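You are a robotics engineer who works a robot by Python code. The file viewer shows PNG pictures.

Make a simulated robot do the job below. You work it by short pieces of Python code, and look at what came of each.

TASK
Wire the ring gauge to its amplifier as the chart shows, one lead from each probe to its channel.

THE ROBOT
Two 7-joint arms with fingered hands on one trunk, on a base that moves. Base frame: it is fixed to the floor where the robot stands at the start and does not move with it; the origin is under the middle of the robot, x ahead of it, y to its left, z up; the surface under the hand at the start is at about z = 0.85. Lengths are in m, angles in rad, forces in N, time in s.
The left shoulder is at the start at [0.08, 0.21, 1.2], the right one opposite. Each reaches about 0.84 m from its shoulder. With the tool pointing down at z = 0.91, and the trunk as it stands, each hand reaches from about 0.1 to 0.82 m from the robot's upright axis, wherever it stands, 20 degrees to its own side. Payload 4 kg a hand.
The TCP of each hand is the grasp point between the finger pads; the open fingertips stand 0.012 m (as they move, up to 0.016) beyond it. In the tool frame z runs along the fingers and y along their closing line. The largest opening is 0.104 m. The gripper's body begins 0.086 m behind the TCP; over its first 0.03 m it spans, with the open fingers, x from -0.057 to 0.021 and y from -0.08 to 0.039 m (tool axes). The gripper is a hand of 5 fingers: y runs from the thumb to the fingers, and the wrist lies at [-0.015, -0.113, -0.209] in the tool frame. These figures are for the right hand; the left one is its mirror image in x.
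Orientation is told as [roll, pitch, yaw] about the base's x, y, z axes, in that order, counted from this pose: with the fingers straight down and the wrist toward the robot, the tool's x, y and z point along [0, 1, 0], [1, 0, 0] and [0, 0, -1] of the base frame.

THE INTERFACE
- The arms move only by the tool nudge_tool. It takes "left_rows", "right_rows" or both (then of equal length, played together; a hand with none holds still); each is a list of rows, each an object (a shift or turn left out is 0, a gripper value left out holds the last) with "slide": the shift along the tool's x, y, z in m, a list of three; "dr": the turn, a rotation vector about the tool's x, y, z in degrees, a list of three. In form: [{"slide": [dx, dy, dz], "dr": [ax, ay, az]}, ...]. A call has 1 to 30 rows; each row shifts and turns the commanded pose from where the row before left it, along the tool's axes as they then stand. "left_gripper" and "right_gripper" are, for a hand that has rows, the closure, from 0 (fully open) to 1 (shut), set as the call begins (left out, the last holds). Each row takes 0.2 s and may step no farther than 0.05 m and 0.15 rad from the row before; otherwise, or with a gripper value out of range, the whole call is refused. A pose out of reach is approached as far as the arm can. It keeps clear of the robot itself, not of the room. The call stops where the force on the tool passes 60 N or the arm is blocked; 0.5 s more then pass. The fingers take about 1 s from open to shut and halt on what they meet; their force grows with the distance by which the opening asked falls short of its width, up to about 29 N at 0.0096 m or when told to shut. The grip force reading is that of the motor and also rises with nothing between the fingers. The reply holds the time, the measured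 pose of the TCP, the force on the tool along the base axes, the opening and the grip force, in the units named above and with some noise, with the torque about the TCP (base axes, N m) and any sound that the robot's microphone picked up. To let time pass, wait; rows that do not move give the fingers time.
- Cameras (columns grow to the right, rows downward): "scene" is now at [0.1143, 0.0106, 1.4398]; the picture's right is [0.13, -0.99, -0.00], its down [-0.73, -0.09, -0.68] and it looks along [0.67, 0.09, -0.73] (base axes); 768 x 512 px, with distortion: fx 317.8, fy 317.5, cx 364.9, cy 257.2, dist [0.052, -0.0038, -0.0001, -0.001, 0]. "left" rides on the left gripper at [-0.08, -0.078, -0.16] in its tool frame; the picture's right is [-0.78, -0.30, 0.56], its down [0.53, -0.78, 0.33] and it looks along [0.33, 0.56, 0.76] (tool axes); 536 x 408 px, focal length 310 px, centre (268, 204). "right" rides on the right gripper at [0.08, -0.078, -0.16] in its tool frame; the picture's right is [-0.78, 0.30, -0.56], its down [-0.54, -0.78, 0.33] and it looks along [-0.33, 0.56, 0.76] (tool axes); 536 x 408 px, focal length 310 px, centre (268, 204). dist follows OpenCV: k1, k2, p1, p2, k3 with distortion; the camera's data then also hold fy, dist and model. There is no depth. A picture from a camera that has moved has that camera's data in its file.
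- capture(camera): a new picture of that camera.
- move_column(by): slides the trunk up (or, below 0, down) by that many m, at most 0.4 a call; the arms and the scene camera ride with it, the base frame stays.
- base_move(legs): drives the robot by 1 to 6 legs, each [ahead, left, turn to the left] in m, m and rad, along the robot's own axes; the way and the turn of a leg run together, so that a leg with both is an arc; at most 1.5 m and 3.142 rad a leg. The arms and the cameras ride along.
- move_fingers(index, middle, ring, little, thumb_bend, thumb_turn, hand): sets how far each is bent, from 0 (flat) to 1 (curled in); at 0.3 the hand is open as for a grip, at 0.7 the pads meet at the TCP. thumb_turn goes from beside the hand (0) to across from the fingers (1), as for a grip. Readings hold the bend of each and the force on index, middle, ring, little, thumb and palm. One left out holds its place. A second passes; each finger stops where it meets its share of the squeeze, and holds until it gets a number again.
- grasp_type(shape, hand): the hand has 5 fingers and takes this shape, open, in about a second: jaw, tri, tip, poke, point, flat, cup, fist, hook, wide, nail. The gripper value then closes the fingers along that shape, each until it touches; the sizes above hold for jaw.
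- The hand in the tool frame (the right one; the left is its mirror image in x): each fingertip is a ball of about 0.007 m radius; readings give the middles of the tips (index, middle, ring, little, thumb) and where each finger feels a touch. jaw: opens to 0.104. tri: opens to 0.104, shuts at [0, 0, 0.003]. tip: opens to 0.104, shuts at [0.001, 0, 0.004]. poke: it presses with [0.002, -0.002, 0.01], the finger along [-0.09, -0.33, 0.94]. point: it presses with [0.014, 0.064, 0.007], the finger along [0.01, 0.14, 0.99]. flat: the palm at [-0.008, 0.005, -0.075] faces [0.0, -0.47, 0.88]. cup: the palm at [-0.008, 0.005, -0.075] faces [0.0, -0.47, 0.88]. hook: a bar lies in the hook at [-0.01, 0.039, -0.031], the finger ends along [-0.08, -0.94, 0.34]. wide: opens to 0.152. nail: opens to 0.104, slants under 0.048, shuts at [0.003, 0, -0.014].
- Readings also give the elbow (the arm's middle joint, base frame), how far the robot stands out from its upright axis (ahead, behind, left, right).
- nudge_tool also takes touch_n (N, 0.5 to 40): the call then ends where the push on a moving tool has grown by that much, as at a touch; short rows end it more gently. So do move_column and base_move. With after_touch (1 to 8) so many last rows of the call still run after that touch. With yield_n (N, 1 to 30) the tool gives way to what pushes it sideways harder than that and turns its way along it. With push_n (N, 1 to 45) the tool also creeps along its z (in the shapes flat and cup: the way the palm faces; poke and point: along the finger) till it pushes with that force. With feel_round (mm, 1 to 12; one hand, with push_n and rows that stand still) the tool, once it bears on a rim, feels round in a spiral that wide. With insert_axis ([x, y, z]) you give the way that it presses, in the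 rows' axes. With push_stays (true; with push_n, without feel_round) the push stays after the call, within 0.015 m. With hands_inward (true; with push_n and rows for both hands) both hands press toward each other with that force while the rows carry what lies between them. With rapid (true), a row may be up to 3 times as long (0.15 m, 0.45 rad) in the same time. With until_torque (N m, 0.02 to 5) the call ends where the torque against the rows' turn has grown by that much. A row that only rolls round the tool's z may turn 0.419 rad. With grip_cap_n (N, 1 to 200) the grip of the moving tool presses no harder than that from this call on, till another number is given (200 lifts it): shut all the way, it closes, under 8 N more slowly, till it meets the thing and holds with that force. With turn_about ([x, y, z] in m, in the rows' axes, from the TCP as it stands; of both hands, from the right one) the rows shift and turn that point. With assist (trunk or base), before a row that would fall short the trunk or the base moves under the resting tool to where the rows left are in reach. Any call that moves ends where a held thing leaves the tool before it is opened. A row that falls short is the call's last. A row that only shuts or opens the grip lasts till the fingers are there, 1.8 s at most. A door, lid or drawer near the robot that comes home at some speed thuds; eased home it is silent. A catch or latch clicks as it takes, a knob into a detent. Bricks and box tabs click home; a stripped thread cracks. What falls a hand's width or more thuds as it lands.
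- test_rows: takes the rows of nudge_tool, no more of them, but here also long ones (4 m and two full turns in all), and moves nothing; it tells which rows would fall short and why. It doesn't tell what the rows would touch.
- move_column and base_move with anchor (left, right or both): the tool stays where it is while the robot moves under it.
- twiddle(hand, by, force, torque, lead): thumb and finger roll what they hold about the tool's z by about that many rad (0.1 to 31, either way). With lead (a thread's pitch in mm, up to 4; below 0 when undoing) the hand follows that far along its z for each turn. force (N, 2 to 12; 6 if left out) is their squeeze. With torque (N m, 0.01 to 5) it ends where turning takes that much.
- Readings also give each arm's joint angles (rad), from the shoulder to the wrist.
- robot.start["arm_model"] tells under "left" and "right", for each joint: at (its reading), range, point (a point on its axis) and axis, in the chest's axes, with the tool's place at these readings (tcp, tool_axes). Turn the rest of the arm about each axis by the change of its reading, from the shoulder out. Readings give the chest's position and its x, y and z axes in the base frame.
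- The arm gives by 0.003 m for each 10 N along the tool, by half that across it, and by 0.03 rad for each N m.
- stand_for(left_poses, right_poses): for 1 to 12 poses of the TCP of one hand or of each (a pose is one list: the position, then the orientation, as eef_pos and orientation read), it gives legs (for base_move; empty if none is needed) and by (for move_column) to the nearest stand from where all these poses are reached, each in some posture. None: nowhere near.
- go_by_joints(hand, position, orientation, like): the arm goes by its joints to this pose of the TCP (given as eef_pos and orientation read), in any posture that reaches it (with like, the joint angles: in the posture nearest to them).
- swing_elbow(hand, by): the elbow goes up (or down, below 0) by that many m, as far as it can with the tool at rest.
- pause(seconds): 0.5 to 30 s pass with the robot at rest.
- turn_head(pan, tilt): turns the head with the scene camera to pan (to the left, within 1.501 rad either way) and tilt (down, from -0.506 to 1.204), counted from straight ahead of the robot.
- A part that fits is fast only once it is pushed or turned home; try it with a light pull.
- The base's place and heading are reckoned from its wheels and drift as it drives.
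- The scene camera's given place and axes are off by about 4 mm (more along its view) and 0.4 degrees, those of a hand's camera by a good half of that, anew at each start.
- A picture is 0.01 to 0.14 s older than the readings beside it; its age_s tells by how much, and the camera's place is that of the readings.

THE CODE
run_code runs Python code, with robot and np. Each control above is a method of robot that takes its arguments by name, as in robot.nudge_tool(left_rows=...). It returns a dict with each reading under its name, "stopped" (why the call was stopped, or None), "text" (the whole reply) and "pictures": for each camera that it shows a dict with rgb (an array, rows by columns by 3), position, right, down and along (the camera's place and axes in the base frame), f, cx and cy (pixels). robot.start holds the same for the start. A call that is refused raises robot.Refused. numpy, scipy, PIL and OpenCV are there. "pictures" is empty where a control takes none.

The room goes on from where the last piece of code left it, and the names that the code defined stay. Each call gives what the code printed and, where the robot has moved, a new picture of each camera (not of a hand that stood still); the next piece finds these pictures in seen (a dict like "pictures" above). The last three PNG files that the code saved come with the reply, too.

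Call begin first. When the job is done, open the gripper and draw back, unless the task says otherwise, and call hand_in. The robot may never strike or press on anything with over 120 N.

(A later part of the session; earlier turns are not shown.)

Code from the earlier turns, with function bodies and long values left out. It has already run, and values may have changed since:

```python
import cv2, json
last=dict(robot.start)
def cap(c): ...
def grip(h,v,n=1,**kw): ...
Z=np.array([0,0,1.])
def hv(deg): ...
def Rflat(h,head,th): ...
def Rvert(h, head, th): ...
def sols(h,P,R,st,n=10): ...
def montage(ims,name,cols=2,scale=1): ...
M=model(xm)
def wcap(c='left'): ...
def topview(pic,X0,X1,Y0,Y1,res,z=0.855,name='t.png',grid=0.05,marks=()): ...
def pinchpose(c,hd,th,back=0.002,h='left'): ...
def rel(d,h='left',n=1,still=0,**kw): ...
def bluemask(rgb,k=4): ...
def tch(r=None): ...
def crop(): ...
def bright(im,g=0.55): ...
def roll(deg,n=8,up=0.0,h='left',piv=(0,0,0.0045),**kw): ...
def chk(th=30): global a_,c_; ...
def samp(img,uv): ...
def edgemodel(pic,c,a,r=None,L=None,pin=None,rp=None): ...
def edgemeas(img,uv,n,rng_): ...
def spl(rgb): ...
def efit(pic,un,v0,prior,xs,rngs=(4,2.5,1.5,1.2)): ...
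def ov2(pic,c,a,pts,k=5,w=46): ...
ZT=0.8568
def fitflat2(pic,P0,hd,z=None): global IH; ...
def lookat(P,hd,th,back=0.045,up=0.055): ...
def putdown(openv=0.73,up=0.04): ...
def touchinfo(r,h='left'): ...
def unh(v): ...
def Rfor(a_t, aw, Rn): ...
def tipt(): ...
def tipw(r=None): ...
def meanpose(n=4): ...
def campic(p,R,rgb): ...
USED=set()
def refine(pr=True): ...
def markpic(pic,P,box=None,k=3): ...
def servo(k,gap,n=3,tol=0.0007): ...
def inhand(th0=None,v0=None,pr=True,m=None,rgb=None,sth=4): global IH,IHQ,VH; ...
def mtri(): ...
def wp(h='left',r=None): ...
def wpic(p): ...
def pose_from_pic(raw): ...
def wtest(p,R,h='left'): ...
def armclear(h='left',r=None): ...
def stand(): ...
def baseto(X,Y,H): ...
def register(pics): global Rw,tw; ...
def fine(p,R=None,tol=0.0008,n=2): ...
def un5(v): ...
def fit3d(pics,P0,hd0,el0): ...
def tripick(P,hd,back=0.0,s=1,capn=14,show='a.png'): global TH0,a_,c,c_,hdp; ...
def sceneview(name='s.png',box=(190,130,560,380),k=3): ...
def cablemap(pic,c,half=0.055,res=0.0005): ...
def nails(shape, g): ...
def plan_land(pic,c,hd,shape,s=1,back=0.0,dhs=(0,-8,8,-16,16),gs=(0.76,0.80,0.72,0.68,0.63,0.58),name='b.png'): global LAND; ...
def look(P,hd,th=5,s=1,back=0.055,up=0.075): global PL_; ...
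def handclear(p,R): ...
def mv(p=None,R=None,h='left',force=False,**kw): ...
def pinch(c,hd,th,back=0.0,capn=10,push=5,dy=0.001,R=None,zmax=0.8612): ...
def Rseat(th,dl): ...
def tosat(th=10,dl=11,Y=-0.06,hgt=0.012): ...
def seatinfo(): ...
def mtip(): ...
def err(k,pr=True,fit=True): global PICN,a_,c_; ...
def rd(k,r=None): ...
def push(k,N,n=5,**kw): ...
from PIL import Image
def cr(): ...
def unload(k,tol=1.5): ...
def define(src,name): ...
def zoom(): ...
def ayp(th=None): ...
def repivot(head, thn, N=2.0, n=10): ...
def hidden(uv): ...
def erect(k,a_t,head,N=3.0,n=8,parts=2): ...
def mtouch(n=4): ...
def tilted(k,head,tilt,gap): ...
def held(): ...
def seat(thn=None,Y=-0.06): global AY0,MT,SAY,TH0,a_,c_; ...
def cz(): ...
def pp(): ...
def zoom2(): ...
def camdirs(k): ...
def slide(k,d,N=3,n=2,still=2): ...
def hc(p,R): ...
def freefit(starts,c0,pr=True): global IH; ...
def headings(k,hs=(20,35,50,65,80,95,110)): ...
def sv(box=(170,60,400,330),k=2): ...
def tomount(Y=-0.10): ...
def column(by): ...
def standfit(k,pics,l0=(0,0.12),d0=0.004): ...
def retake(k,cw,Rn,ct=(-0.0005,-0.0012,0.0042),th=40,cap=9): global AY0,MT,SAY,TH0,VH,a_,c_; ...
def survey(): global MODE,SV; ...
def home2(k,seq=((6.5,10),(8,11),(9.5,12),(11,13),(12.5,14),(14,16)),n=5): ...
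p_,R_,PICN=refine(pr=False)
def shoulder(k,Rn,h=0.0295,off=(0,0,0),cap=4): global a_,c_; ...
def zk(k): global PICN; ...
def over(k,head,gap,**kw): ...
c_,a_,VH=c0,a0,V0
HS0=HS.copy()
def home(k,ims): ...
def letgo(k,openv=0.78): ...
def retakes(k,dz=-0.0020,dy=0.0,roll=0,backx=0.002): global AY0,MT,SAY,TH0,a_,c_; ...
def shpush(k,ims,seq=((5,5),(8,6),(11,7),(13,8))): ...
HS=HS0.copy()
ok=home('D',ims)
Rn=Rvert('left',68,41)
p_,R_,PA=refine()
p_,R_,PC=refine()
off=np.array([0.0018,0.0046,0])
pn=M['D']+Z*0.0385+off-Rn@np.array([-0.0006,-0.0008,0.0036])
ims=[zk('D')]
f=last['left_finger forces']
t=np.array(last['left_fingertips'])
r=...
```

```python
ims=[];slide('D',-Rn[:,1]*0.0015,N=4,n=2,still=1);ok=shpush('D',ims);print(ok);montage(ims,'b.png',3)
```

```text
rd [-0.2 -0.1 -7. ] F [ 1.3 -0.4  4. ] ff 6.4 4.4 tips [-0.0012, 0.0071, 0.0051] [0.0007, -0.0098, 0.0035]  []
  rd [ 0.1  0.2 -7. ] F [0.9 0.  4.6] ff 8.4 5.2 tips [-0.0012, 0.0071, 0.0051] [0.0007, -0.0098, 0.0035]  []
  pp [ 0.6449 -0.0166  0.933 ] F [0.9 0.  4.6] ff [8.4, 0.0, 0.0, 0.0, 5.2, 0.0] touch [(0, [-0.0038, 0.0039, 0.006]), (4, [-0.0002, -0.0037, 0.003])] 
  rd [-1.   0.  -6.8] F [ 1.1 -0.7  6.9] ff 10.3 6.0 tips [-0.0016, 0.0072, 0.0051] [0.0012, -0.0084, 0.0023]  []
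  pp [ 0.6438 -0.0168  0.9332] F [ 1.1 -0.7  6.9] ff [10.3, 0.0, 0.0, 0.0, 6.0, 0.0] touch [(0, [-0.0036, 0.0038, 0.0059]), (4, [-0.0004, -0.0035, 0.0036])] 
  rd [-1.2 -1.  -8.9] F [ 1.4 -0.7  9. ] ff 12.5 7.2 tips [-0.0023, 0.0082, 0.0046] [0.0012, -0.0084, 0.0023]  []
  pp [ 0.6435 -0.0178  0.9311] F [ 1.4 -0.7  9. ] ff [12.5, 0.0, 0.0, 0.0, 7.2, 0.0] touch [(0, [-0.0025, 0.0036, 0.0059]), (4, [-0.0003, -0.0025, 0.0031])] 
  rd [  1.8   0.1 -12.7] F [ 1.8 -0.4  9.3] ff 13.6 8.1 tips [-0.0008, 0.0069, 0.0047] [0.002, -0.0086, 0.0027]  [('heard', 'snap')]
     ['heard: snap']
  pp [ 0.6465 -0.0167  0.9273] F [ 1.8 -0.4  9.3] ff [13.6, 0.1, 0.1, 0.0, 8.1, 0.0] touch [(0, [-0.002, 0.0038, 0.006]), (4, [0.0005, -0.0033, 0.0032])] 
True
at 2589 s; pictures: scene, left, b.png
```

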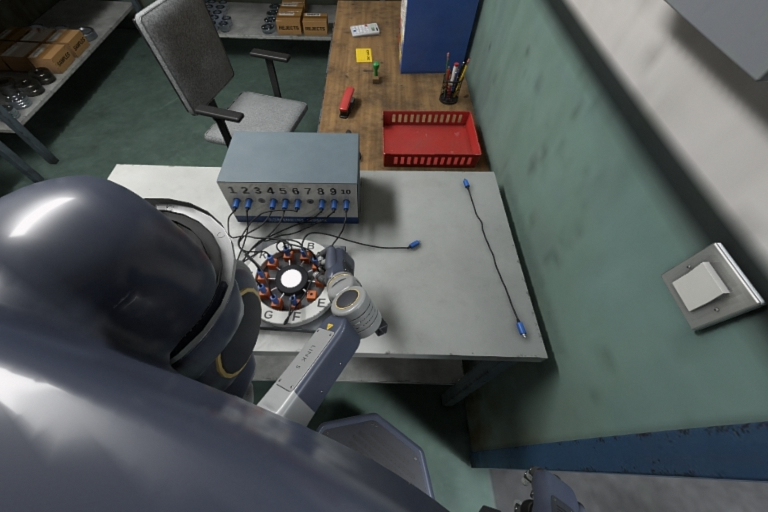

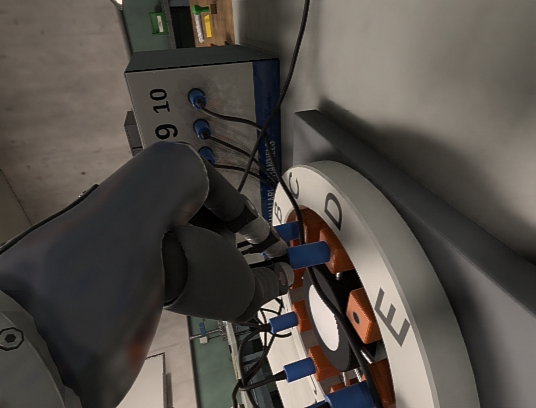

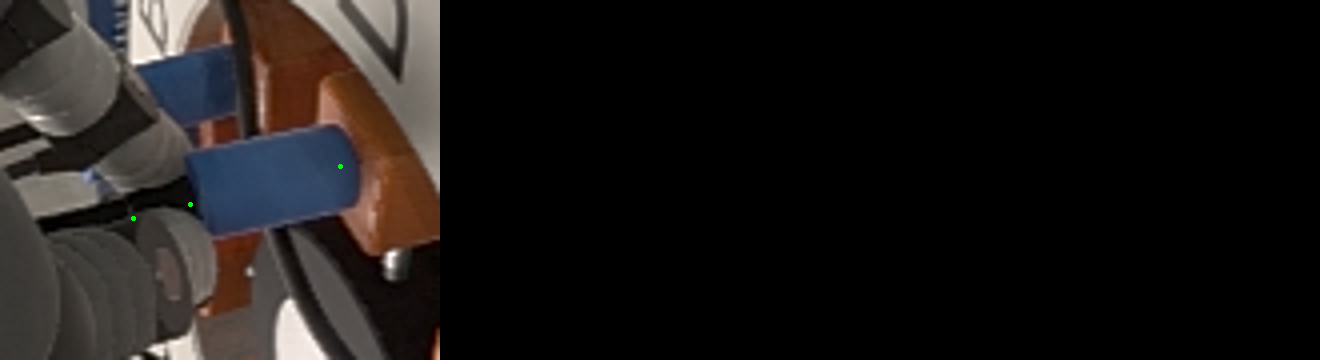

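```python
letgo('D',0.80)
mv([0.68,-0.04,1.05],Rflat('left',-95,-10),q=True);grip('left',0.76,n=1)
mv([0.72,-0.15,1.02],Rflat('left',-70,8),q=True)
c,hd=look([0.78,-0.26,ZT],-60,th=8)
Image.fromarray(IH).save('b.png')
p,R=pinchpose(c,hd,8);print(wtest(p-Z*0.005,R))
```

```text
rd [ -1.7   1.7 -10.2] F [ 0.9 -0.4  0.4] ff 9.4 7.7 tips [-0.0008, 0.0069, 0.0047] [0.0001, -0.008, 0.0031]  []
  t 2595.1 gap 0.0223 ff [0.0, 0.0, 0.0, 0.1, 0.1, 0.0] touch [] tips [-0.0005, 0.0177, 0.0032] [0.0005, -0.0197, 0.004] F [-0.   0.4  0.2]
flat [ 0.7805 -0.2614  0.8568] hd -55.5 (48, 0.21)
every row is in reach
at 2603 s; pictures: scene, left, b.png
```

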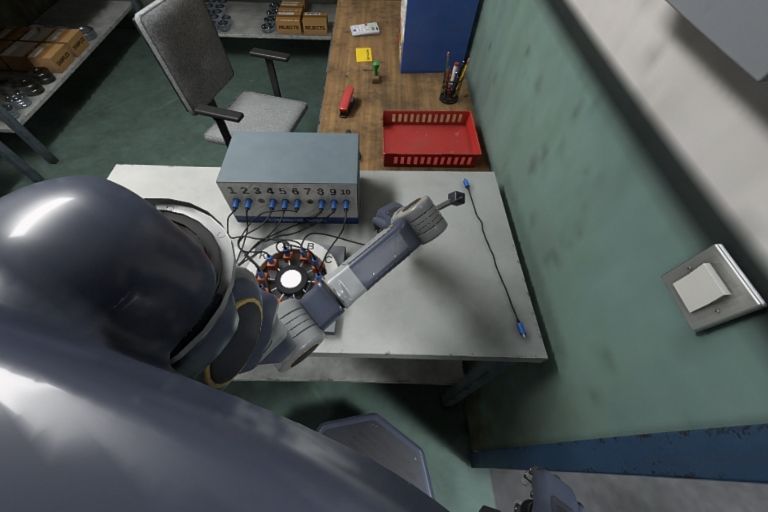

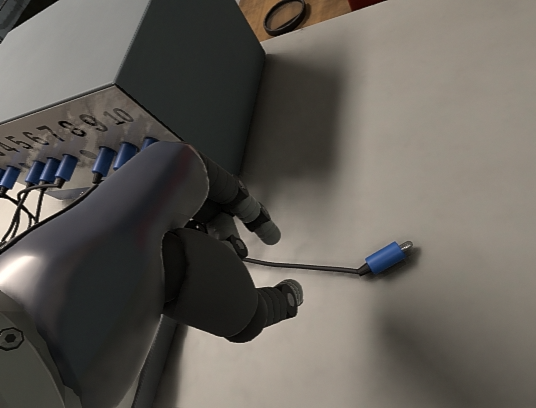

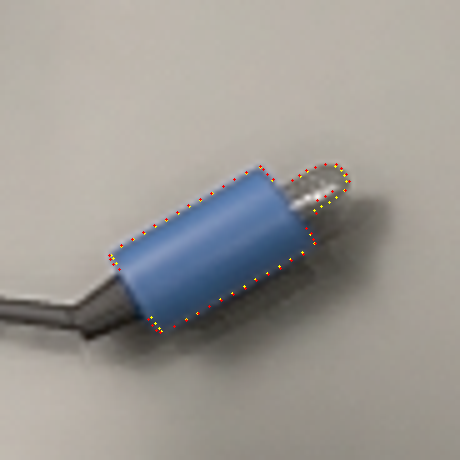

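```python
pick(c,hd,g=0.76,back=0.004);i0=IH
tomount(-0.02)
seatedge(36,0.0)
```

```text
pp [ 0.78   -0.2577  0.8576] F [-1.  -0.2  3.3] ff [0.0, 0.0, 0.0, 0.0, 4.9, 0.0] touch [(4, [0.0059, -0.0231, 0.011])] 
  off [ 0.0008 -0.0002  0.    ]
  pp [ 0.7804 -0.2594  0.8592] F [-0.9 -0.5  4.7] ff [7.6, 0.0, 0.0, 0.1, 10.8, 0.1] touch [(0, [-0.0013, 0.0051, 0.0055]), (4, [0.0017, -0.0095, 0.0065])] 
  pp [ 0.7816 -0.2563  0.8712] F [-0.   0.4 -0.4] ff [3.6, 0.0, 0.1, 0.1, 3.9, 0.0] touch [(0, [-0.001, 0.0065, 0.0043]), (4, [0.0003, -0.008, 0.0038])] 
inhand c [-0.0002 -0.0019  0.0067] th 8.4 ay -1.2 k 1.000 ahead -0.0004 lat [ 0.0001 -0.001   0.0009] (40, 0.1) tip [-0.0221 -0.0023  0.01  ]
inhand c [-0.0002 -0.0024  0.0063] th 7.8 ay -3.4 k 1.001 ahead 0.0000 lat [-0.     -0.0006 -0.0004] (34, 0.21) tip [-0.0222 -0.0037  0.0093]
  pp [0.8603 0.0007 1.0193] F [0.  0.2 0.1] ff [3.7, 0.1, 0.0, 0.0, 3.9, 0.1] touch [(0, [-0.0012, 0.0064, 0.0048]), (4, [0.0, -0.0082, 0.0035])] stopped in row 8 (left hand): the force on the tool changed by as much as was asked; the c
  pp [0.8591 0.0016 1.0192] F [ 0.3 -0.7  2.1] ff [4.3, 0.0, 0.1, 0.1, 4.0, 0.1] touch [(0, [0.0002, 0.006, 0.0045]), (4, [-0.0003, -0.0073, 0.0039])] 
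  pp [0.8597 0.0016 1.0198] F [ 0.1 -0.7  1.9] ff [4.3, 0.0, 0.1, 0.0, 4.1, 0.0] touch [(0, [0.0005, 0.0059, 0.0048]), (4, [0.0001, -0.0067, 0.0038])] 
  pp [0.8597 0.0018 1.0198] F [-1.1 -1.   1.5] ff [4.3, 0.0, 0.0, 0.1, 4.0, 0.0] touch [(0, [0.0004, 0.0054, 0.0045]), (4, [0.0004, -0.0067, 0.0043])] 
inhand c [-0.001  -0.0028  0.0048] th 38.4 ay 0.9 k 1.001 ahead 0.0000 lat [ 0.     -0.0023  0.0001] (37, 0.19) tip [-0.0184 -0.0024  0.0186]
  plug at [0.8571 0.     1.0186] [ 0.0228 -0.9989 -0.0414]
  pp [0.859  0.0021 1.0186] F [-0.1 -0.4  2.7] ff [5.2, 0.0, 0.1, 0.1, 4.4, 0.1] touch [(0, [-0.0006, 0.0063, 0.0053]), (4, [0.0003, -0.0074, 0.0044])] 
  pp [0.8589 0.0024 1.0181] F [ 0.1 -0.8  5.3] ff [5.6, 0.0, 0.0, 0.0, 4.8, 0.0] touch [(0, [0.0006, 0.0067, 0.0053]), (4, [-0.0003, -0.0072, 0.0033])] 
  pp [0.8604 0.0037 1.0171] F [-0.1 -0.5  6.8] ff [7.4, 0.0, 0.0, 0.0, 5.1, 0.1] touch [(0, [0.0007, 0.0085, 0.0057]), (4, [-0.0007, -0.0073, 0.0034])] 
  pp [0.8603 0.0038 1.017 ] F [ 0.2 -0.8  8.4] ff [8.9, 0.0, 0.0, 0.0, 4.8, 0.0] touch [(0, [0.0011, 0.0084, 0.008]), (4, [-0.0018, -0.0072, 0.004])] 
  t 2633.1 gap 0.0069 ff [7.2, 0.0, 0.0, 0.0, 7.5, 0.1] touch [(0, [-0.0007, 0.0057, 0.0055]), (4, [-0.0018, -0.0076, 0.0043])] tips [-0.0006, 0.0113, 0.0036] [-0.0015, -0.0125, 0.0022] F [-0.1  0.2 -0.7]
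MT [-0.0008 -0.0011  0.0046] [-0.001  -0.0003  0.0033]
inhand c [-0.0015 -0.0016  0.0066] th 34.3 ay -1.2 k 0.999 ahead 0.0017 lat [ 0.0007 -0.0005  0.001 ] (37, 0.12) tip [-0.0198 -0.0021  0.0191]
at 2635 s; pictures: scene, left, b.png
```

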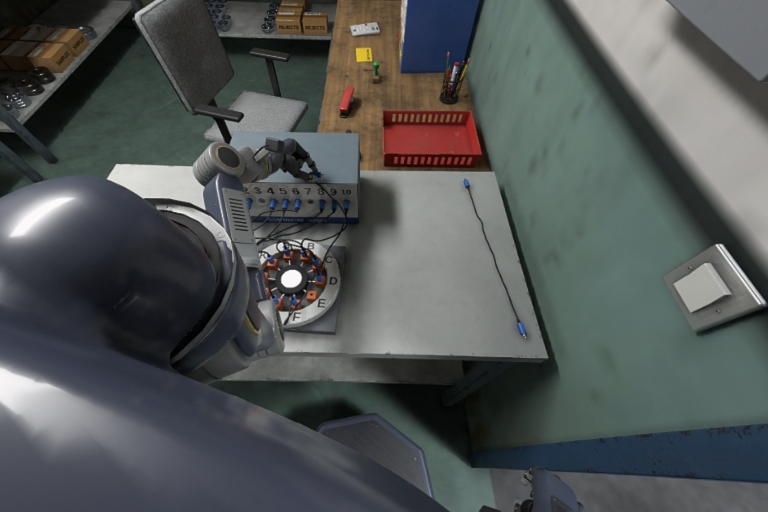

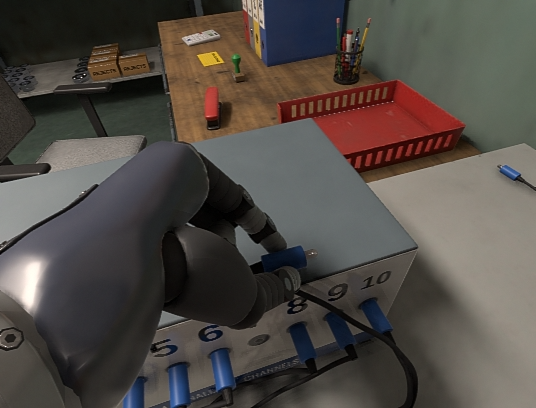

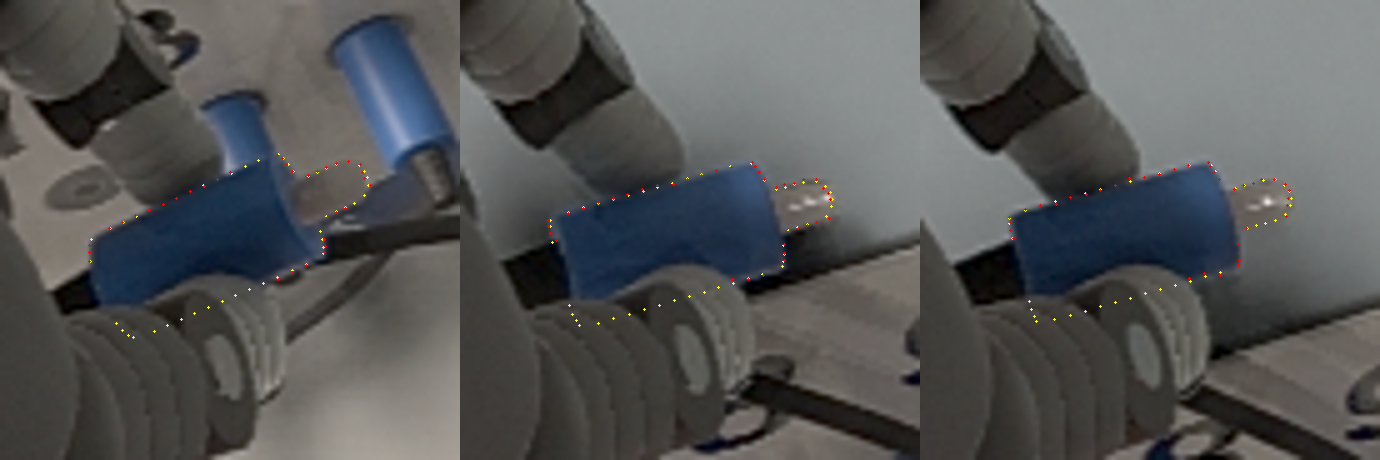

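```python
MODE='s';ROLL=0;HS[0,1]=0.024;HS[11,1]=-0.031
mv([0.80,0.0,1.06],q=True);held(); mv([0.775,0.01,1.02],Rflat('left',-10,30),q=True);held()
mv([0.78,0.022,0.985],Rflat('left',0,33),q=True);held()
mv(*over(7,0,0.033)); MT=mtouch(3).mean(0); tch(); err(7)
Image.fromarray(markpic(PICN,[M[j] for j in range(1,11)],box=(220,130,460,380))).save('b.png')
```

```text
l t 2641.5 stop None p [0.7924 0.022  0.9474] z [ 0.56  0.01 -0.83] F [-0.5 -0.5  0.5] gap 0.0069 gf 6.6 clr (0.21, 'amp') el [0.39 0.02 1.05] q [ 0.56  0.17 -0.34  1.57 -0.76 -1.5   2.14]
  t 2642.4 gap 0.0069 ff [7.0, 0.0, 0.0, 0.1, 7.3, 0.0] touch [(0, [-0.0009, 0.006, 0.0046]), (4, [-0.0005, -0.0071, 0.0044])] tips [-0.0006, 0.0113, 0.0036] [-0.0015, -0.0125, 0.0022] F [ 0.2 -0.3  0.1]
  tip-hole mm [-34.9  -0.1  -2.9] axis [ 0.996  0.003 -0.093] th 39.2 ay -1.1 (34, 0.21) by readings [-32.4  -1.8  -2.9]
at 2642 s; pictures: scene, left, b.png
```

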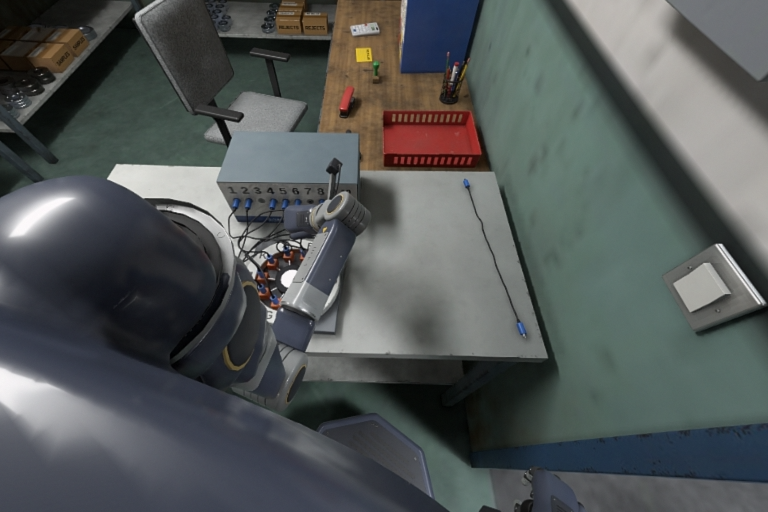

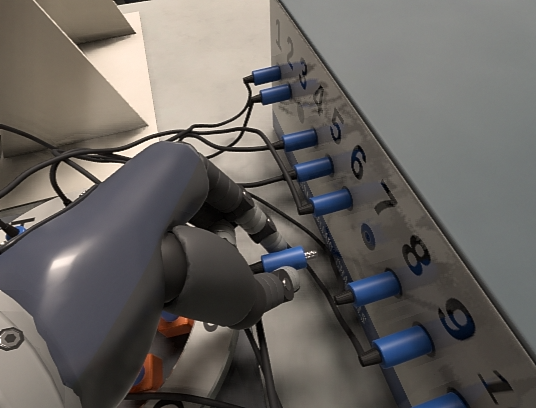

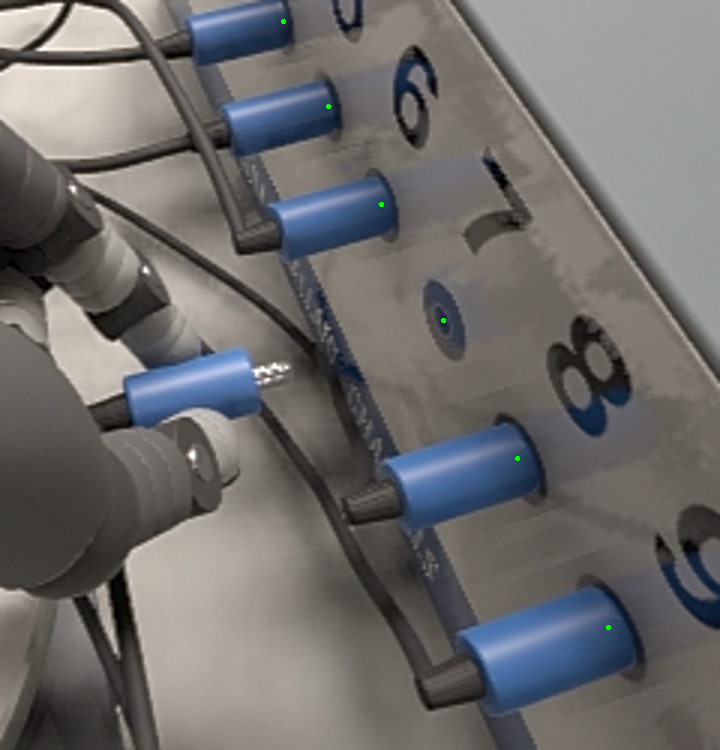

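```python
def home(k,ims):
    ok=home2(k,seq=((7,10),(8.5,12),(10,14),(11.5,16.5),(13,18.5),(14.5,20)))
    ims.append(cv2.resize(bright(cap('left')['rgb'][215:305,240:340],0.75),(400,360),interpolation=cv2.INTER_CUBIC))
    return ok
TH0=36.5;VH[3]=36.5;c_,a_=unh(VH)[:2]
ims=[lineup(7,0)];o,v,u=enter(7,ims)
if o[2]>0.0002:
    o=sink(7,ims)
    if o[2]>0.002: print(home(7,ims))
Image.fromarray(np.hstack(ims)).save('b.png');tch()
```

```text
tip-hole mm [-17.    3.1   1. ] axis [ 0.999 -0.022  0.024] th 35.3 ay -2.1 (35, 0.21) by readings [-15.5   2.4   1.3]
  tip-hole mm [-8.8  1.9 -1. ] axis [ 0.996  0.041 -0.076] th 39.8 ay 0.4 (30, 0.22) by readings [-7.6  2.7 -2.6]
  tip-hole mm [-3.4 -1.4  0.9] axis [ 1.    -0.018  0.009] th 35.1 ay -2.8 (35, 0.13) by readings [-3.1 -3.5  1.5]
  tip-hole mm [-4.9 -1.4  0.5] axis [ 1.    -0.014  0.   ] th 35.5 ay -2.7 (35, 0.12) by readings [-2.9 -2.9  1.9]
  rd [ 3.9 -0.6  0.7] F [-1.4  0.1 -0.1] ff 7.5 7.2 tips [-0.0006, 0.0113, 0.0036] [-0.0015, -0.0125, 0.0022]  []
  middle: view -0.2 across 0.5 depth 1.7 mm; lean across 0.9, th 36.0 (34, 0.16)
  rd [ 3.7 -0.2 -0.1] F [-2.8  0.2  0.2] ff 9.1 9.3 tips [-0.0004, 0.0113, 0.0049] [0.0001, -0.0126, 0.0027]  []
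  middle: view 1.5 across 0.5 depth 3.9 mm; lean across 0.4, th 35.4 (33, 0.14)
  rd [5.6 0.4 0.5] F [-4.3  0.1 -0.1] ff 10.3 10.5 tips [-0.0004, 0.0113, 0.0049] [0.0, -0.0121, 0.0032]  []
  rd [7.1 1.1 0.1] F [-6.6  1.1  0.4] ff 12.5 12.4 tips [-0.0027, 0.0112, 0.0053] [0.0, -0.0121, 0.0032]  []
  rd [ 8.9 -0.8 -0.3] F [-8.1  0.5  0.5] ff 14.3 15.0 tips [-0.0007, 0.0094, 0.0037] [0.0, -0.0121, 0.0032]  []
  rd [ 9.2 -0.8 -0.3] F [-10.3   0.4   0.6] ff 16.7 16.9 tips [-0.0011, 0.0111, 0.0041] [0.0, -0.0121, 0.0032]  []
  rd [12.5 -1.2  0.6] F [-9.4 -0.2  0.4] ff 17.6 18.8 tips [-0.0013, 0.0101, 0.0041] [-0.0006, -0.0132, 0.0021]  [('heard', 'snap')]
     ['heard: snap']
True
  t 2657.4 gap 0.0059 ff [17.6, 0.1, 0.1, 0.0, 18.8, 0.0] touch [(0, [-0.001, 0.0061, 0.0044]), (4, [-0.0011, -0.0076, 0.0036])] tips [-0.0013, 0.0101, 0.0041] [-0.0006, -0.0132, 0.0021] F [-9.4 -0.2  0.4]
at 2657 s; pictures: scene, left, b.png
```

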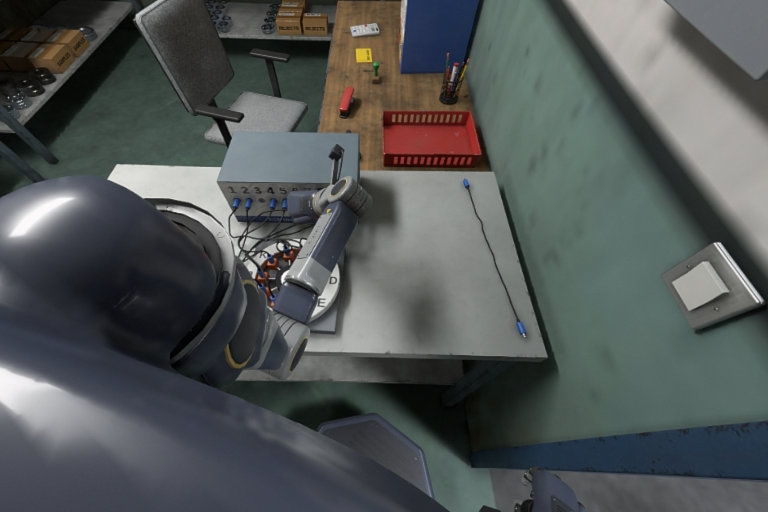

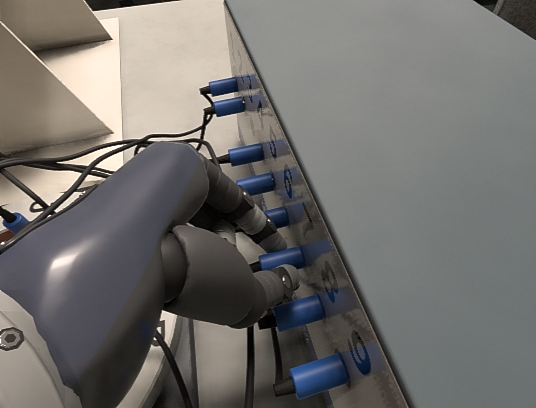

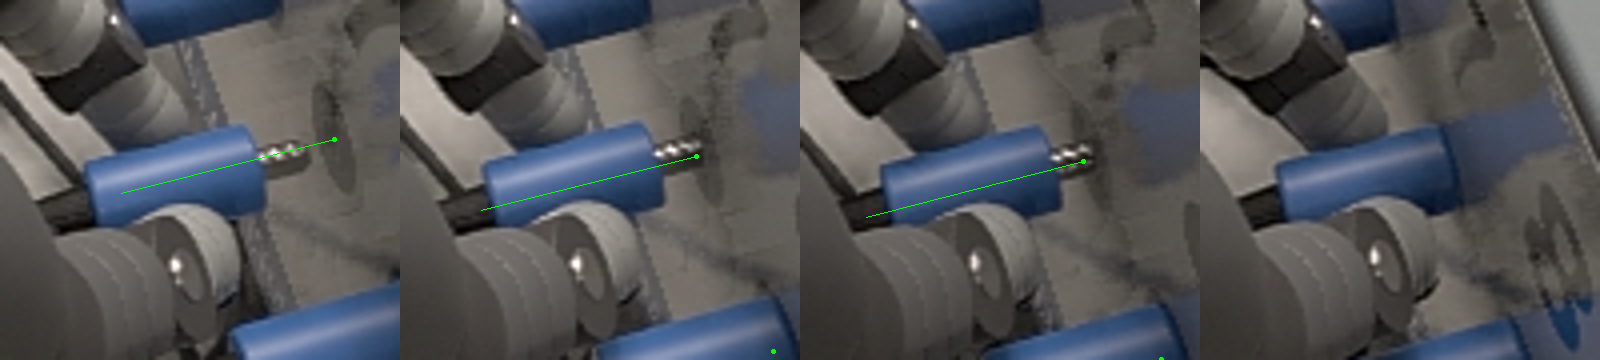

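```python
r=push(7,12,n=4);letgo(7,0.84);HS=HS0.copy();survey();print(USED)
```

```text
rd [12.7 -1.2  0.6] F [-11.3  -1.2   0.7] ff 17.7 18.9 tips [-0.0013, 0.0101, 0.0041] [-0.0006, -0.0132, 0.0021]  []
  rd [11.5 -2.   0.2] F [-0.5  0.2  1.8] ff 7.8 7.4 tips [-0.0005, 0.0094, 0.0042] [-0.0021, -0.0133, 0.002]  []
  t 2666.3 gap 0.0181 ff [0.0, 0.1, 0.0, 0.0, 0.0, 0.1] touch [] tips [-0.0003, 0.0152, 0.0045] [0.0, -0.0163, 0.0029] F [-0.1  0.4  1.1]
refine ['E', 3] [ 0.0009  0.0001 -0.0001 -0.     -0.0008  0.001 ] res 0.08
{1, 2, 4, 5, 6, 'H', 'A', 8, 10, 9, 'C', 7, 'G', 'B', 'D', 'F', 'K', 'J'}
at 2672 s; pictures: scene, left, t.png
```

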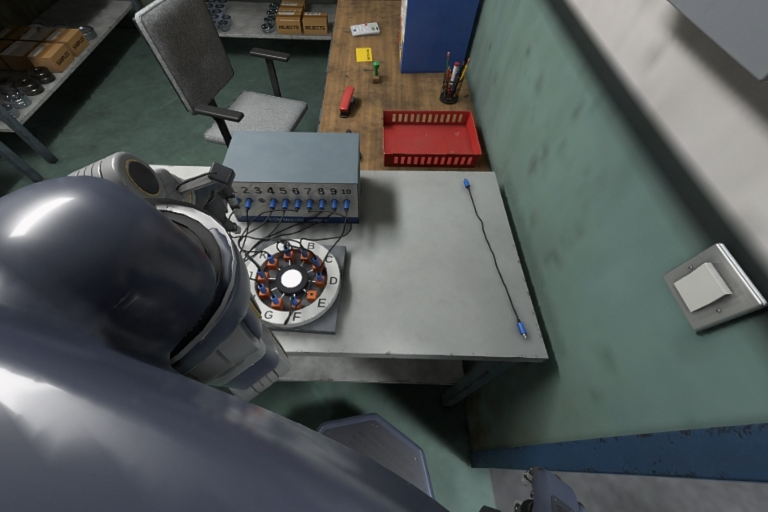

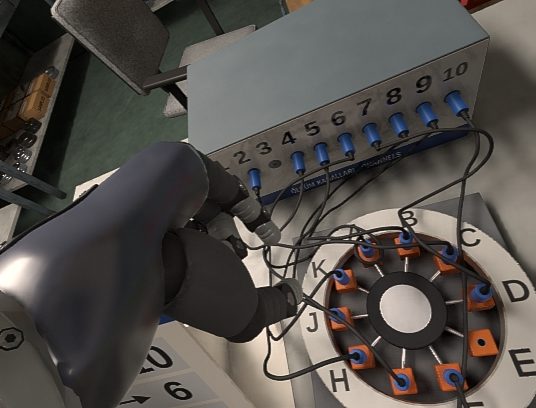

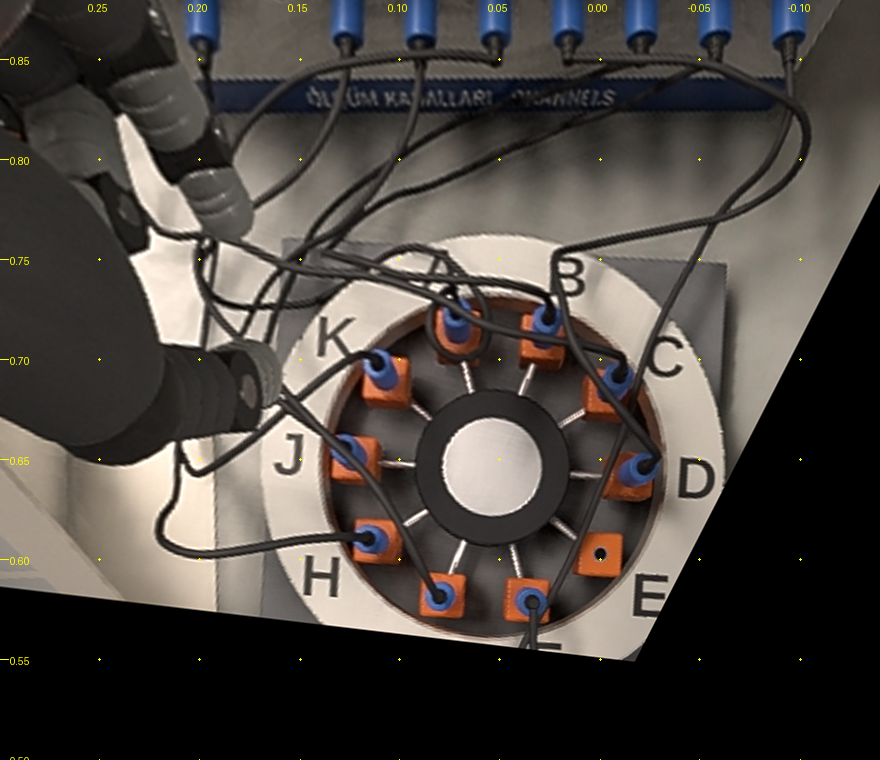

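```python
P0=np.array([0.545,-0.49,ZT]);p,R=pinchpose(P0,-170,8);print(handclear(p,R)[:3],[(round(float(x[0]),2),round(float(x[2]),2),x[3]) for x in sols('left',p,R,stand(),5)[:2]])
mv([0.64,-0.05,1.05],Rflat('left',-120,8),q=True)
mv([0.60,-0.28,1.0],Rflat('left',-160,8),q=True)
mv([0.60,-0.43,0.945],Rflat('left',-170,8));P1=wcap()
topview(P1,0.47,0.66,-0.57,-0.40,0.0004,z=ZT,name='t.png')
c,hd=fitflat2(P1,P0,-170);Image.fromarray(IH).save('b.png')
p,R=pinchpose(c,hd,8);print(wtest(p-Z*0.005,R),handclear(p,R)[:3])
```

```text
[(0.0135, 'table', 'iDIP'), (0.0198, 'wall', 'iPIP'), (0.3067, 'plate', 'wrist')] [(0.81, 0.18, 'wall'), (0.81, 0.18, 'wall')]
l t 2679.7 stop None p [ 0.6002 -0.4285  0.9461] z [-0.13 -0.03 -0.99] F [ 0.3  0.7 -0.3] gap 0.0256 gf 0.1 clr (0.234, 'table') el [ 0.5  -0.04  1.08] q [ 0.14  0.57 -0.68  1.28  0.66 -1.14 -0.28]
flat [ 0.5448 -0.4918  0.8568] hd -174.3 (51, 0.17)
every row is in reach [(0.0135, 'table', 'iDIP'), (0.0175, 'wall', 'iPIP'), (0.3101, 'plate', 'wrist')]
at 2680 s; pictures: scene, left, t.png, b.png
```

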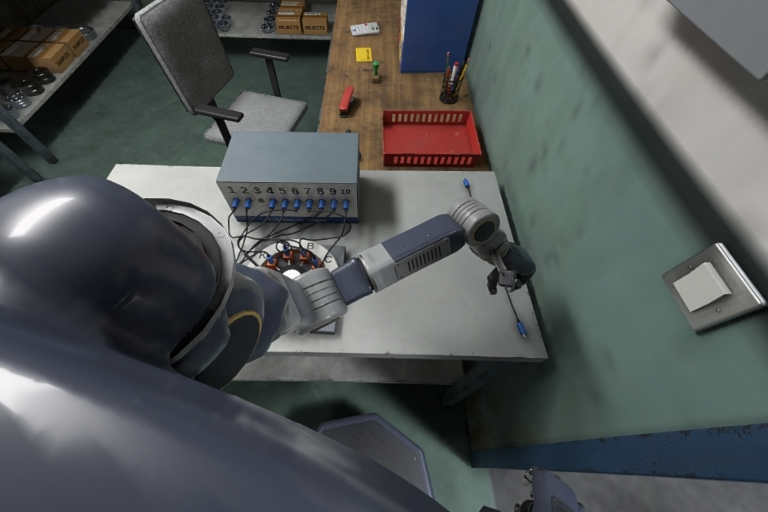

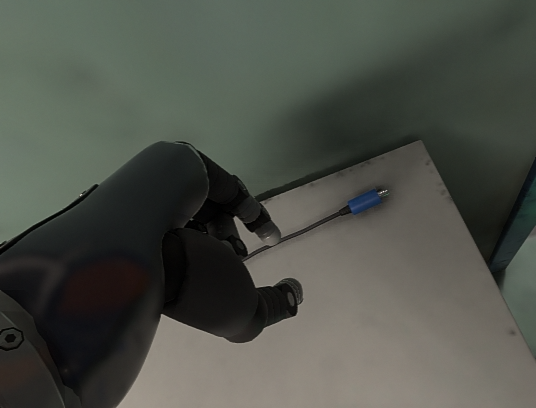

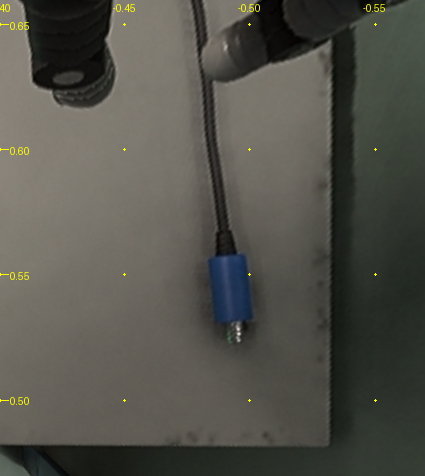

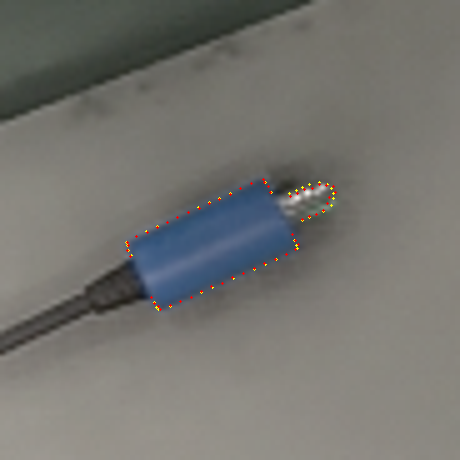

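```python
grip('left',0.79,n=1)
R=Rflat('left',hd,8);mv(c-hv(hd)*0.045+Z*0.06+[0,0.012,0],R,step=0.015,q=True);P2=wcap();c,hd=fitflat2(P2,c,hd);i0=IH;tch()
pick(c,hd,g=0.79,back=0.003)
montage([i0,IH],'b.png',2)
mv([0.52,-0.36,0.91],step=0.02,q=True);held()
mv([0.45,-0.22,0.96],Rflat('left',-175,10),step=0.02,q=True);held()
mv([0.375,-0.21,0.98],Rflat('left',-165,12),step=0.02);held()
sceneview()
```

```text
flat [ 0.5447 -0.4915  0.8568] hd -174.1 (44, 0.13)
  t 2682.2 gap 0.0235 ff [0.1, 0.0, 0.1, 0.0, 0.0, 0.0] touch [] tips [-0.0013, 0.018, 0.0042] [0.0003, -0.0185, 0.0028] F [-0.3  0.6  0.3]
  pp [ 0.5476 -0.4905  0.8583] F [-0.6  0.5  4.2] ff [0.0, 0.1, 0.0, 0.0, 4.4, 0.1] touch [(4, [0.0046, -0.0199, 0.0108])] 
  off [-0.0009  0.0014  0.    ]
  pp [ 0.5475 -0.4901  0.8588] F [-0.4  1.7  6. ] ff [7.1, 0.0, 0.0, 0.0, 11.5, 0.0] touch [(0, [-0.001, 0.0049, 0.0052]), (4, [0.0025, -0.0107, 0.0071])] 
  pp [ 0.5475 -0.4904  0.8686] F [-0.1  0.1  1.2] ff [8.3, 0.1, 0.0, 0.0, 8.3, 0.0] touch [(0, [-0.0012, 0.0057, 0.0057]), (4, [0.0, -0.008, 0.0031])] 
inhand c [-0.002  -0.0024  0.0074] th 4.0 ay -5.0 k 0.999 ahead 0.0019 lat [ 0.0001 -0.0007  0.0011] (31, 0.21) tip [-0.024  -0.0043  0.009 ]
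l t 2698.6 stop None p [ 0.3729 -0.2107  0.9813] z [-0.21 -0.06 -0.98] F [-0.9 -0.4 -0.3] gap 0.0066 gf 3.5 clr (0.34, 'table') el [0.15 0.07 1.14] q [ 0.36 -0.76 -0.48  2.34  0.26 -1.29 -0.73]
at 2699 s; pictures: scene, left, b.png, s.png
```

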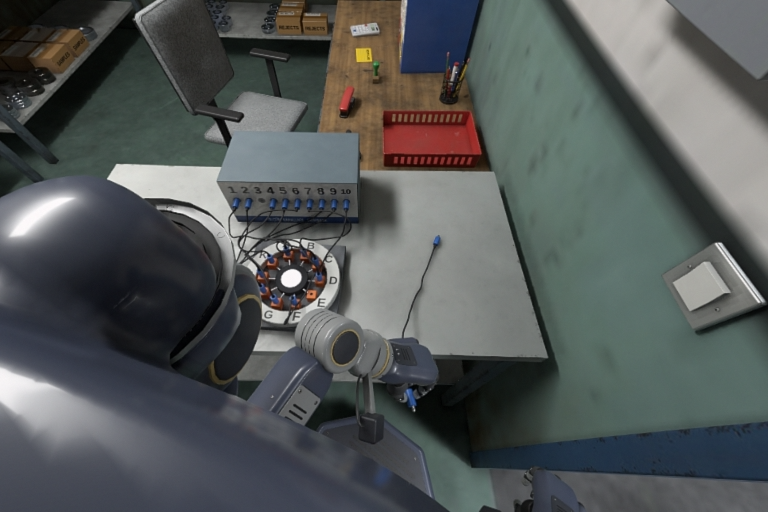

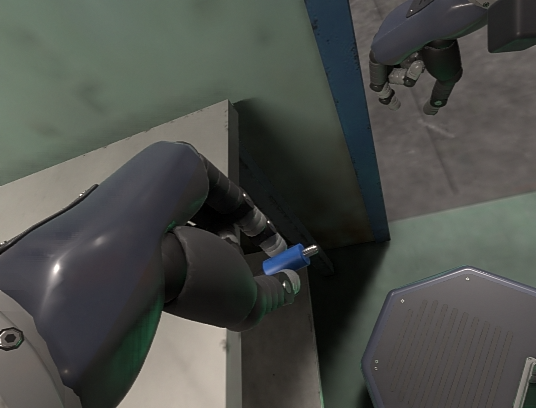

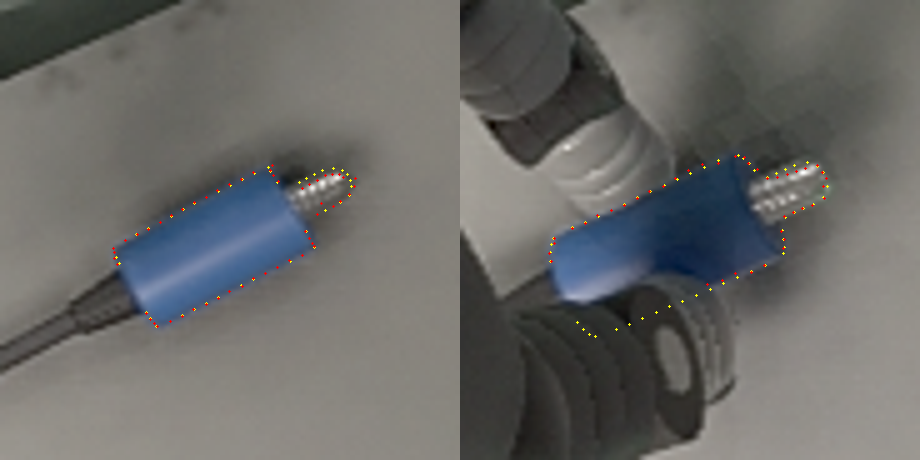

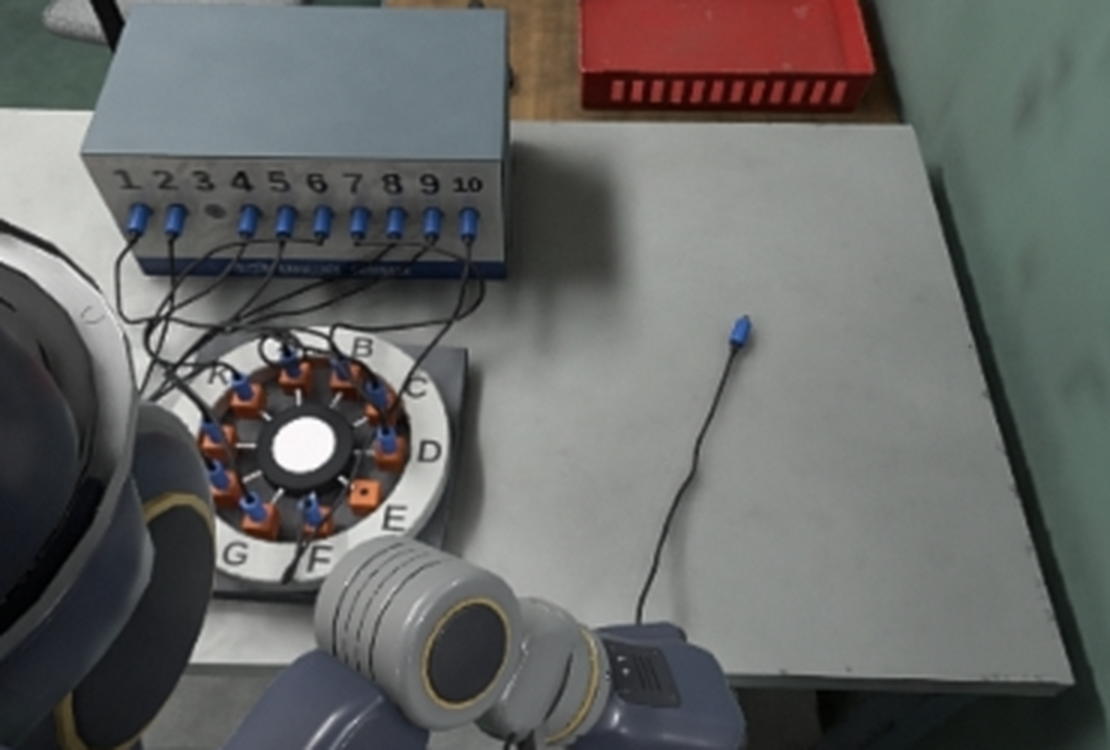

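```python
mv([0.52,-0.17,1.06],Rflat('left',-135,10),step=0.025,q=True);held()
mv([0.68,-0.09,1.06],Rflat('left',-100,10),step=0.025,q=True);held()
mv([0.79,-0.05,1.045],Rflat('left',-90,10),step=0.025,q=True);held();tch()
seatedge(43,-0.045)
headings('E',(20,30,40,50,60,70,80))
```

```text
t 2705.9 gap 0.0041 ff [4.3, 0.0, 0.0, 0.0, 4.3, 0.0] touch [(0, [-0.002, 0.0055, 0.0055]), (4, [-0.0004, -0.0085, 0.0047])] tips [-0.0006, 0.0099, 0.0025] [-0.0001, -0.0145, 0.0041] F [ 0.1  0.4 -0.2]
inhand c [-0.0039 -0.0039  0.0062] th 0.1 ay -1.5 k 1.002 ahead 0.0019 lat [ 0.     -0.0014 -0.0012] (22, 0.25) tip [-0.0261 -0.0045  0.0062]
  pp [ 0.8606 -0.0415  1.0196] F [-0.3  0.3  1.5] ff [4.5, 0.0, 0.0, 0.0, 4.4, 0.1] touch [(0, [-0.001, 0.0056, 0.0047]), (4, [-0.0008, -0.0078, 0.005])] stopped in row 7 (left hand): the force on the tool changed by as much as was asked; the c
  pp [ 0.8593 -0.0416  1.0192] F [ 0.2 -0.5  2. ] ff [4.5, 0.0, 0.1, 0.0, 4.2, 0.1] touch [(0, [-0.001, 0.0049, 0.0051]), (4, [-0.0004, -0.008, 0.0039])] 
  pp [ 0.8591 -0.0392  1.0199] F [ 0.1 -0.7  1.5] ff [4.6, 0.0, 0.0, 0.1, 4.4, 0.0] touch [(0, [-0.0008, 0.0058, 0.0048]), (4, [0.0006, -0.0087, 0.0039])] 
  pp [ 0.8602 -0.0389  1.0201] F [-0.2 -0.3  1.7] ff [4.3, 0.0, 0.0, 0.0, 4.4, 0.1] touch [(0, [0.0, 0.0049, 0.0048]), (4, [-0.0001, -0.0076, 0.0039])] 
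  pp [ 0.8601 -0.0395  1.0202] F [-0.3 -1.3  1. ] ff [4.1, 0.0, 0.0, 0.0, 4.5, 0.0] touch [(0, [-0.0013, 0.0045, 0.0053]), (4, [-0.0001, -0.008, 0.0042])] 
inhand c [-0.0027 -0.0038  0.0062] th 41.2 ay 2.2 k 1.000 ahead 0.0027 lat [ 0.0004 -0.0024  0.0006] (34, 0.14) tip [-0.0194 -0.0029  0.0208]
  plug at [ 0.8565 -0.0434  1.0193] [ 0.0308 -0.9989  0.0359]
  pp [ 0.8601 -0.04    1.0183] F [-0.3 -0.8  2.6] ff [5.5, 0.1, 0.0, 0.0, 4.7, 0.1] touch [(0, [-0.0011, 0.0064, 0.0057]), (4, [-0.001, -0.0078, 0.0045])] 
  pp [ 0.86   -0.0398  1.018 ] F [ 0.1 -1.   5.4] ff [6.0, 0.0, 0.0, 0.1, 4.8, 0.0] touch [(0, [-0.0006, 0.0057, 0.0055]), (4, [-0.0013, -0.0081, 0.0042])] 
  pp [ 0.8609 -0.0384  1.0172] F [ 0.2 -1.2  6.2] ff [6.6, 0.0, 0.0, 0.1, 4.7, 0.0] touch [(0, [-0.0003, 0.0073, 0.0057]), (4, [-0.0009, -0.0082, 0.0043])] 
  pp [ 0.8607 -0.0382  1.0169] F [-0.  -0.5  7.7] ff [9.5, 0.1, 0.1, 0.0, 4.6, 0.1] touch [(0, [0.0009, 0.0092, 0.008]), (4, [-0.0007, -0.0083, 0.0045])] 
  t 2723.3 gap 0.0054 ff [4.4, 0.0, 0.0, 0.1, 4.6, 0.0] touch [(0, [-0.0008, 0.0057, 0.0043]), (4, [0.0002, -0.0088, 0.004])] tips [-0.0006, 0.01, 0.0046] [0.0007, -0.0148, 0.003] F [-0.6  0.2 -0.1]
MT [-0.0005 -0.0019  0.0039] [-0.0001 -0.0022  0.0044]
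inhand c [-0.0032 -0.003   0.0079] th 41.4 ay -2.4 k 0.999 ahead 0.0047 lat [ 0.0009 -0.0009  0.0009] (41, 0.2) tip [-0.0198 -0.0039  0.0226]
20 [(-0.0046, 'plugF', 'tIP'), (0.0322, 'plugD', 'iDIP'), (0.0385, 'plugG', 'tIP')] []
30 [(0.0017, 'plugF', 'tIP'), (0.0269, 'plugD', 'iDIP'), (0.0434, 'plate', 'iDIP')] [(0.12, 0.23, 'table')]
40 [(0.0081, 'plugF', 'tIP'), (0.0212, 'plugD', 'iDIP'), (0.0434, 'plate', 'iDIP')] [(0.36, 0.23, 'table')]
50 [(0.0145, 'plugF', 'tIP'), (0.0154, 'plugD', 'iDIP'), (0.0434, 'plate', 'iDIP')] [(0.28, 0.23, 'table')]
60 [(0.0094, 'plugD', 'iDIP'), (0.0208, 'plugF', 'tIP'), (0.0434, 'plate', 'iDIP')] [(0.47, 0.23, 'table')]
70 [(0.0036, 'plugD', 'iDIP'), (0.0268, 'plugF', 'tIP'), (0.0434, 'plate', 'iDIP')] [(0.55, 0.22, 'table')]
80 [(-0.0019, 'plugD', 'iDIP'), (0.0324, 'plugF', 'tIP'), (0.0415, 'plugC', 'iDIP')] [(0.1, 0.2, 'chart')]
at 2725 s; pictures: scene, left, b.png
```

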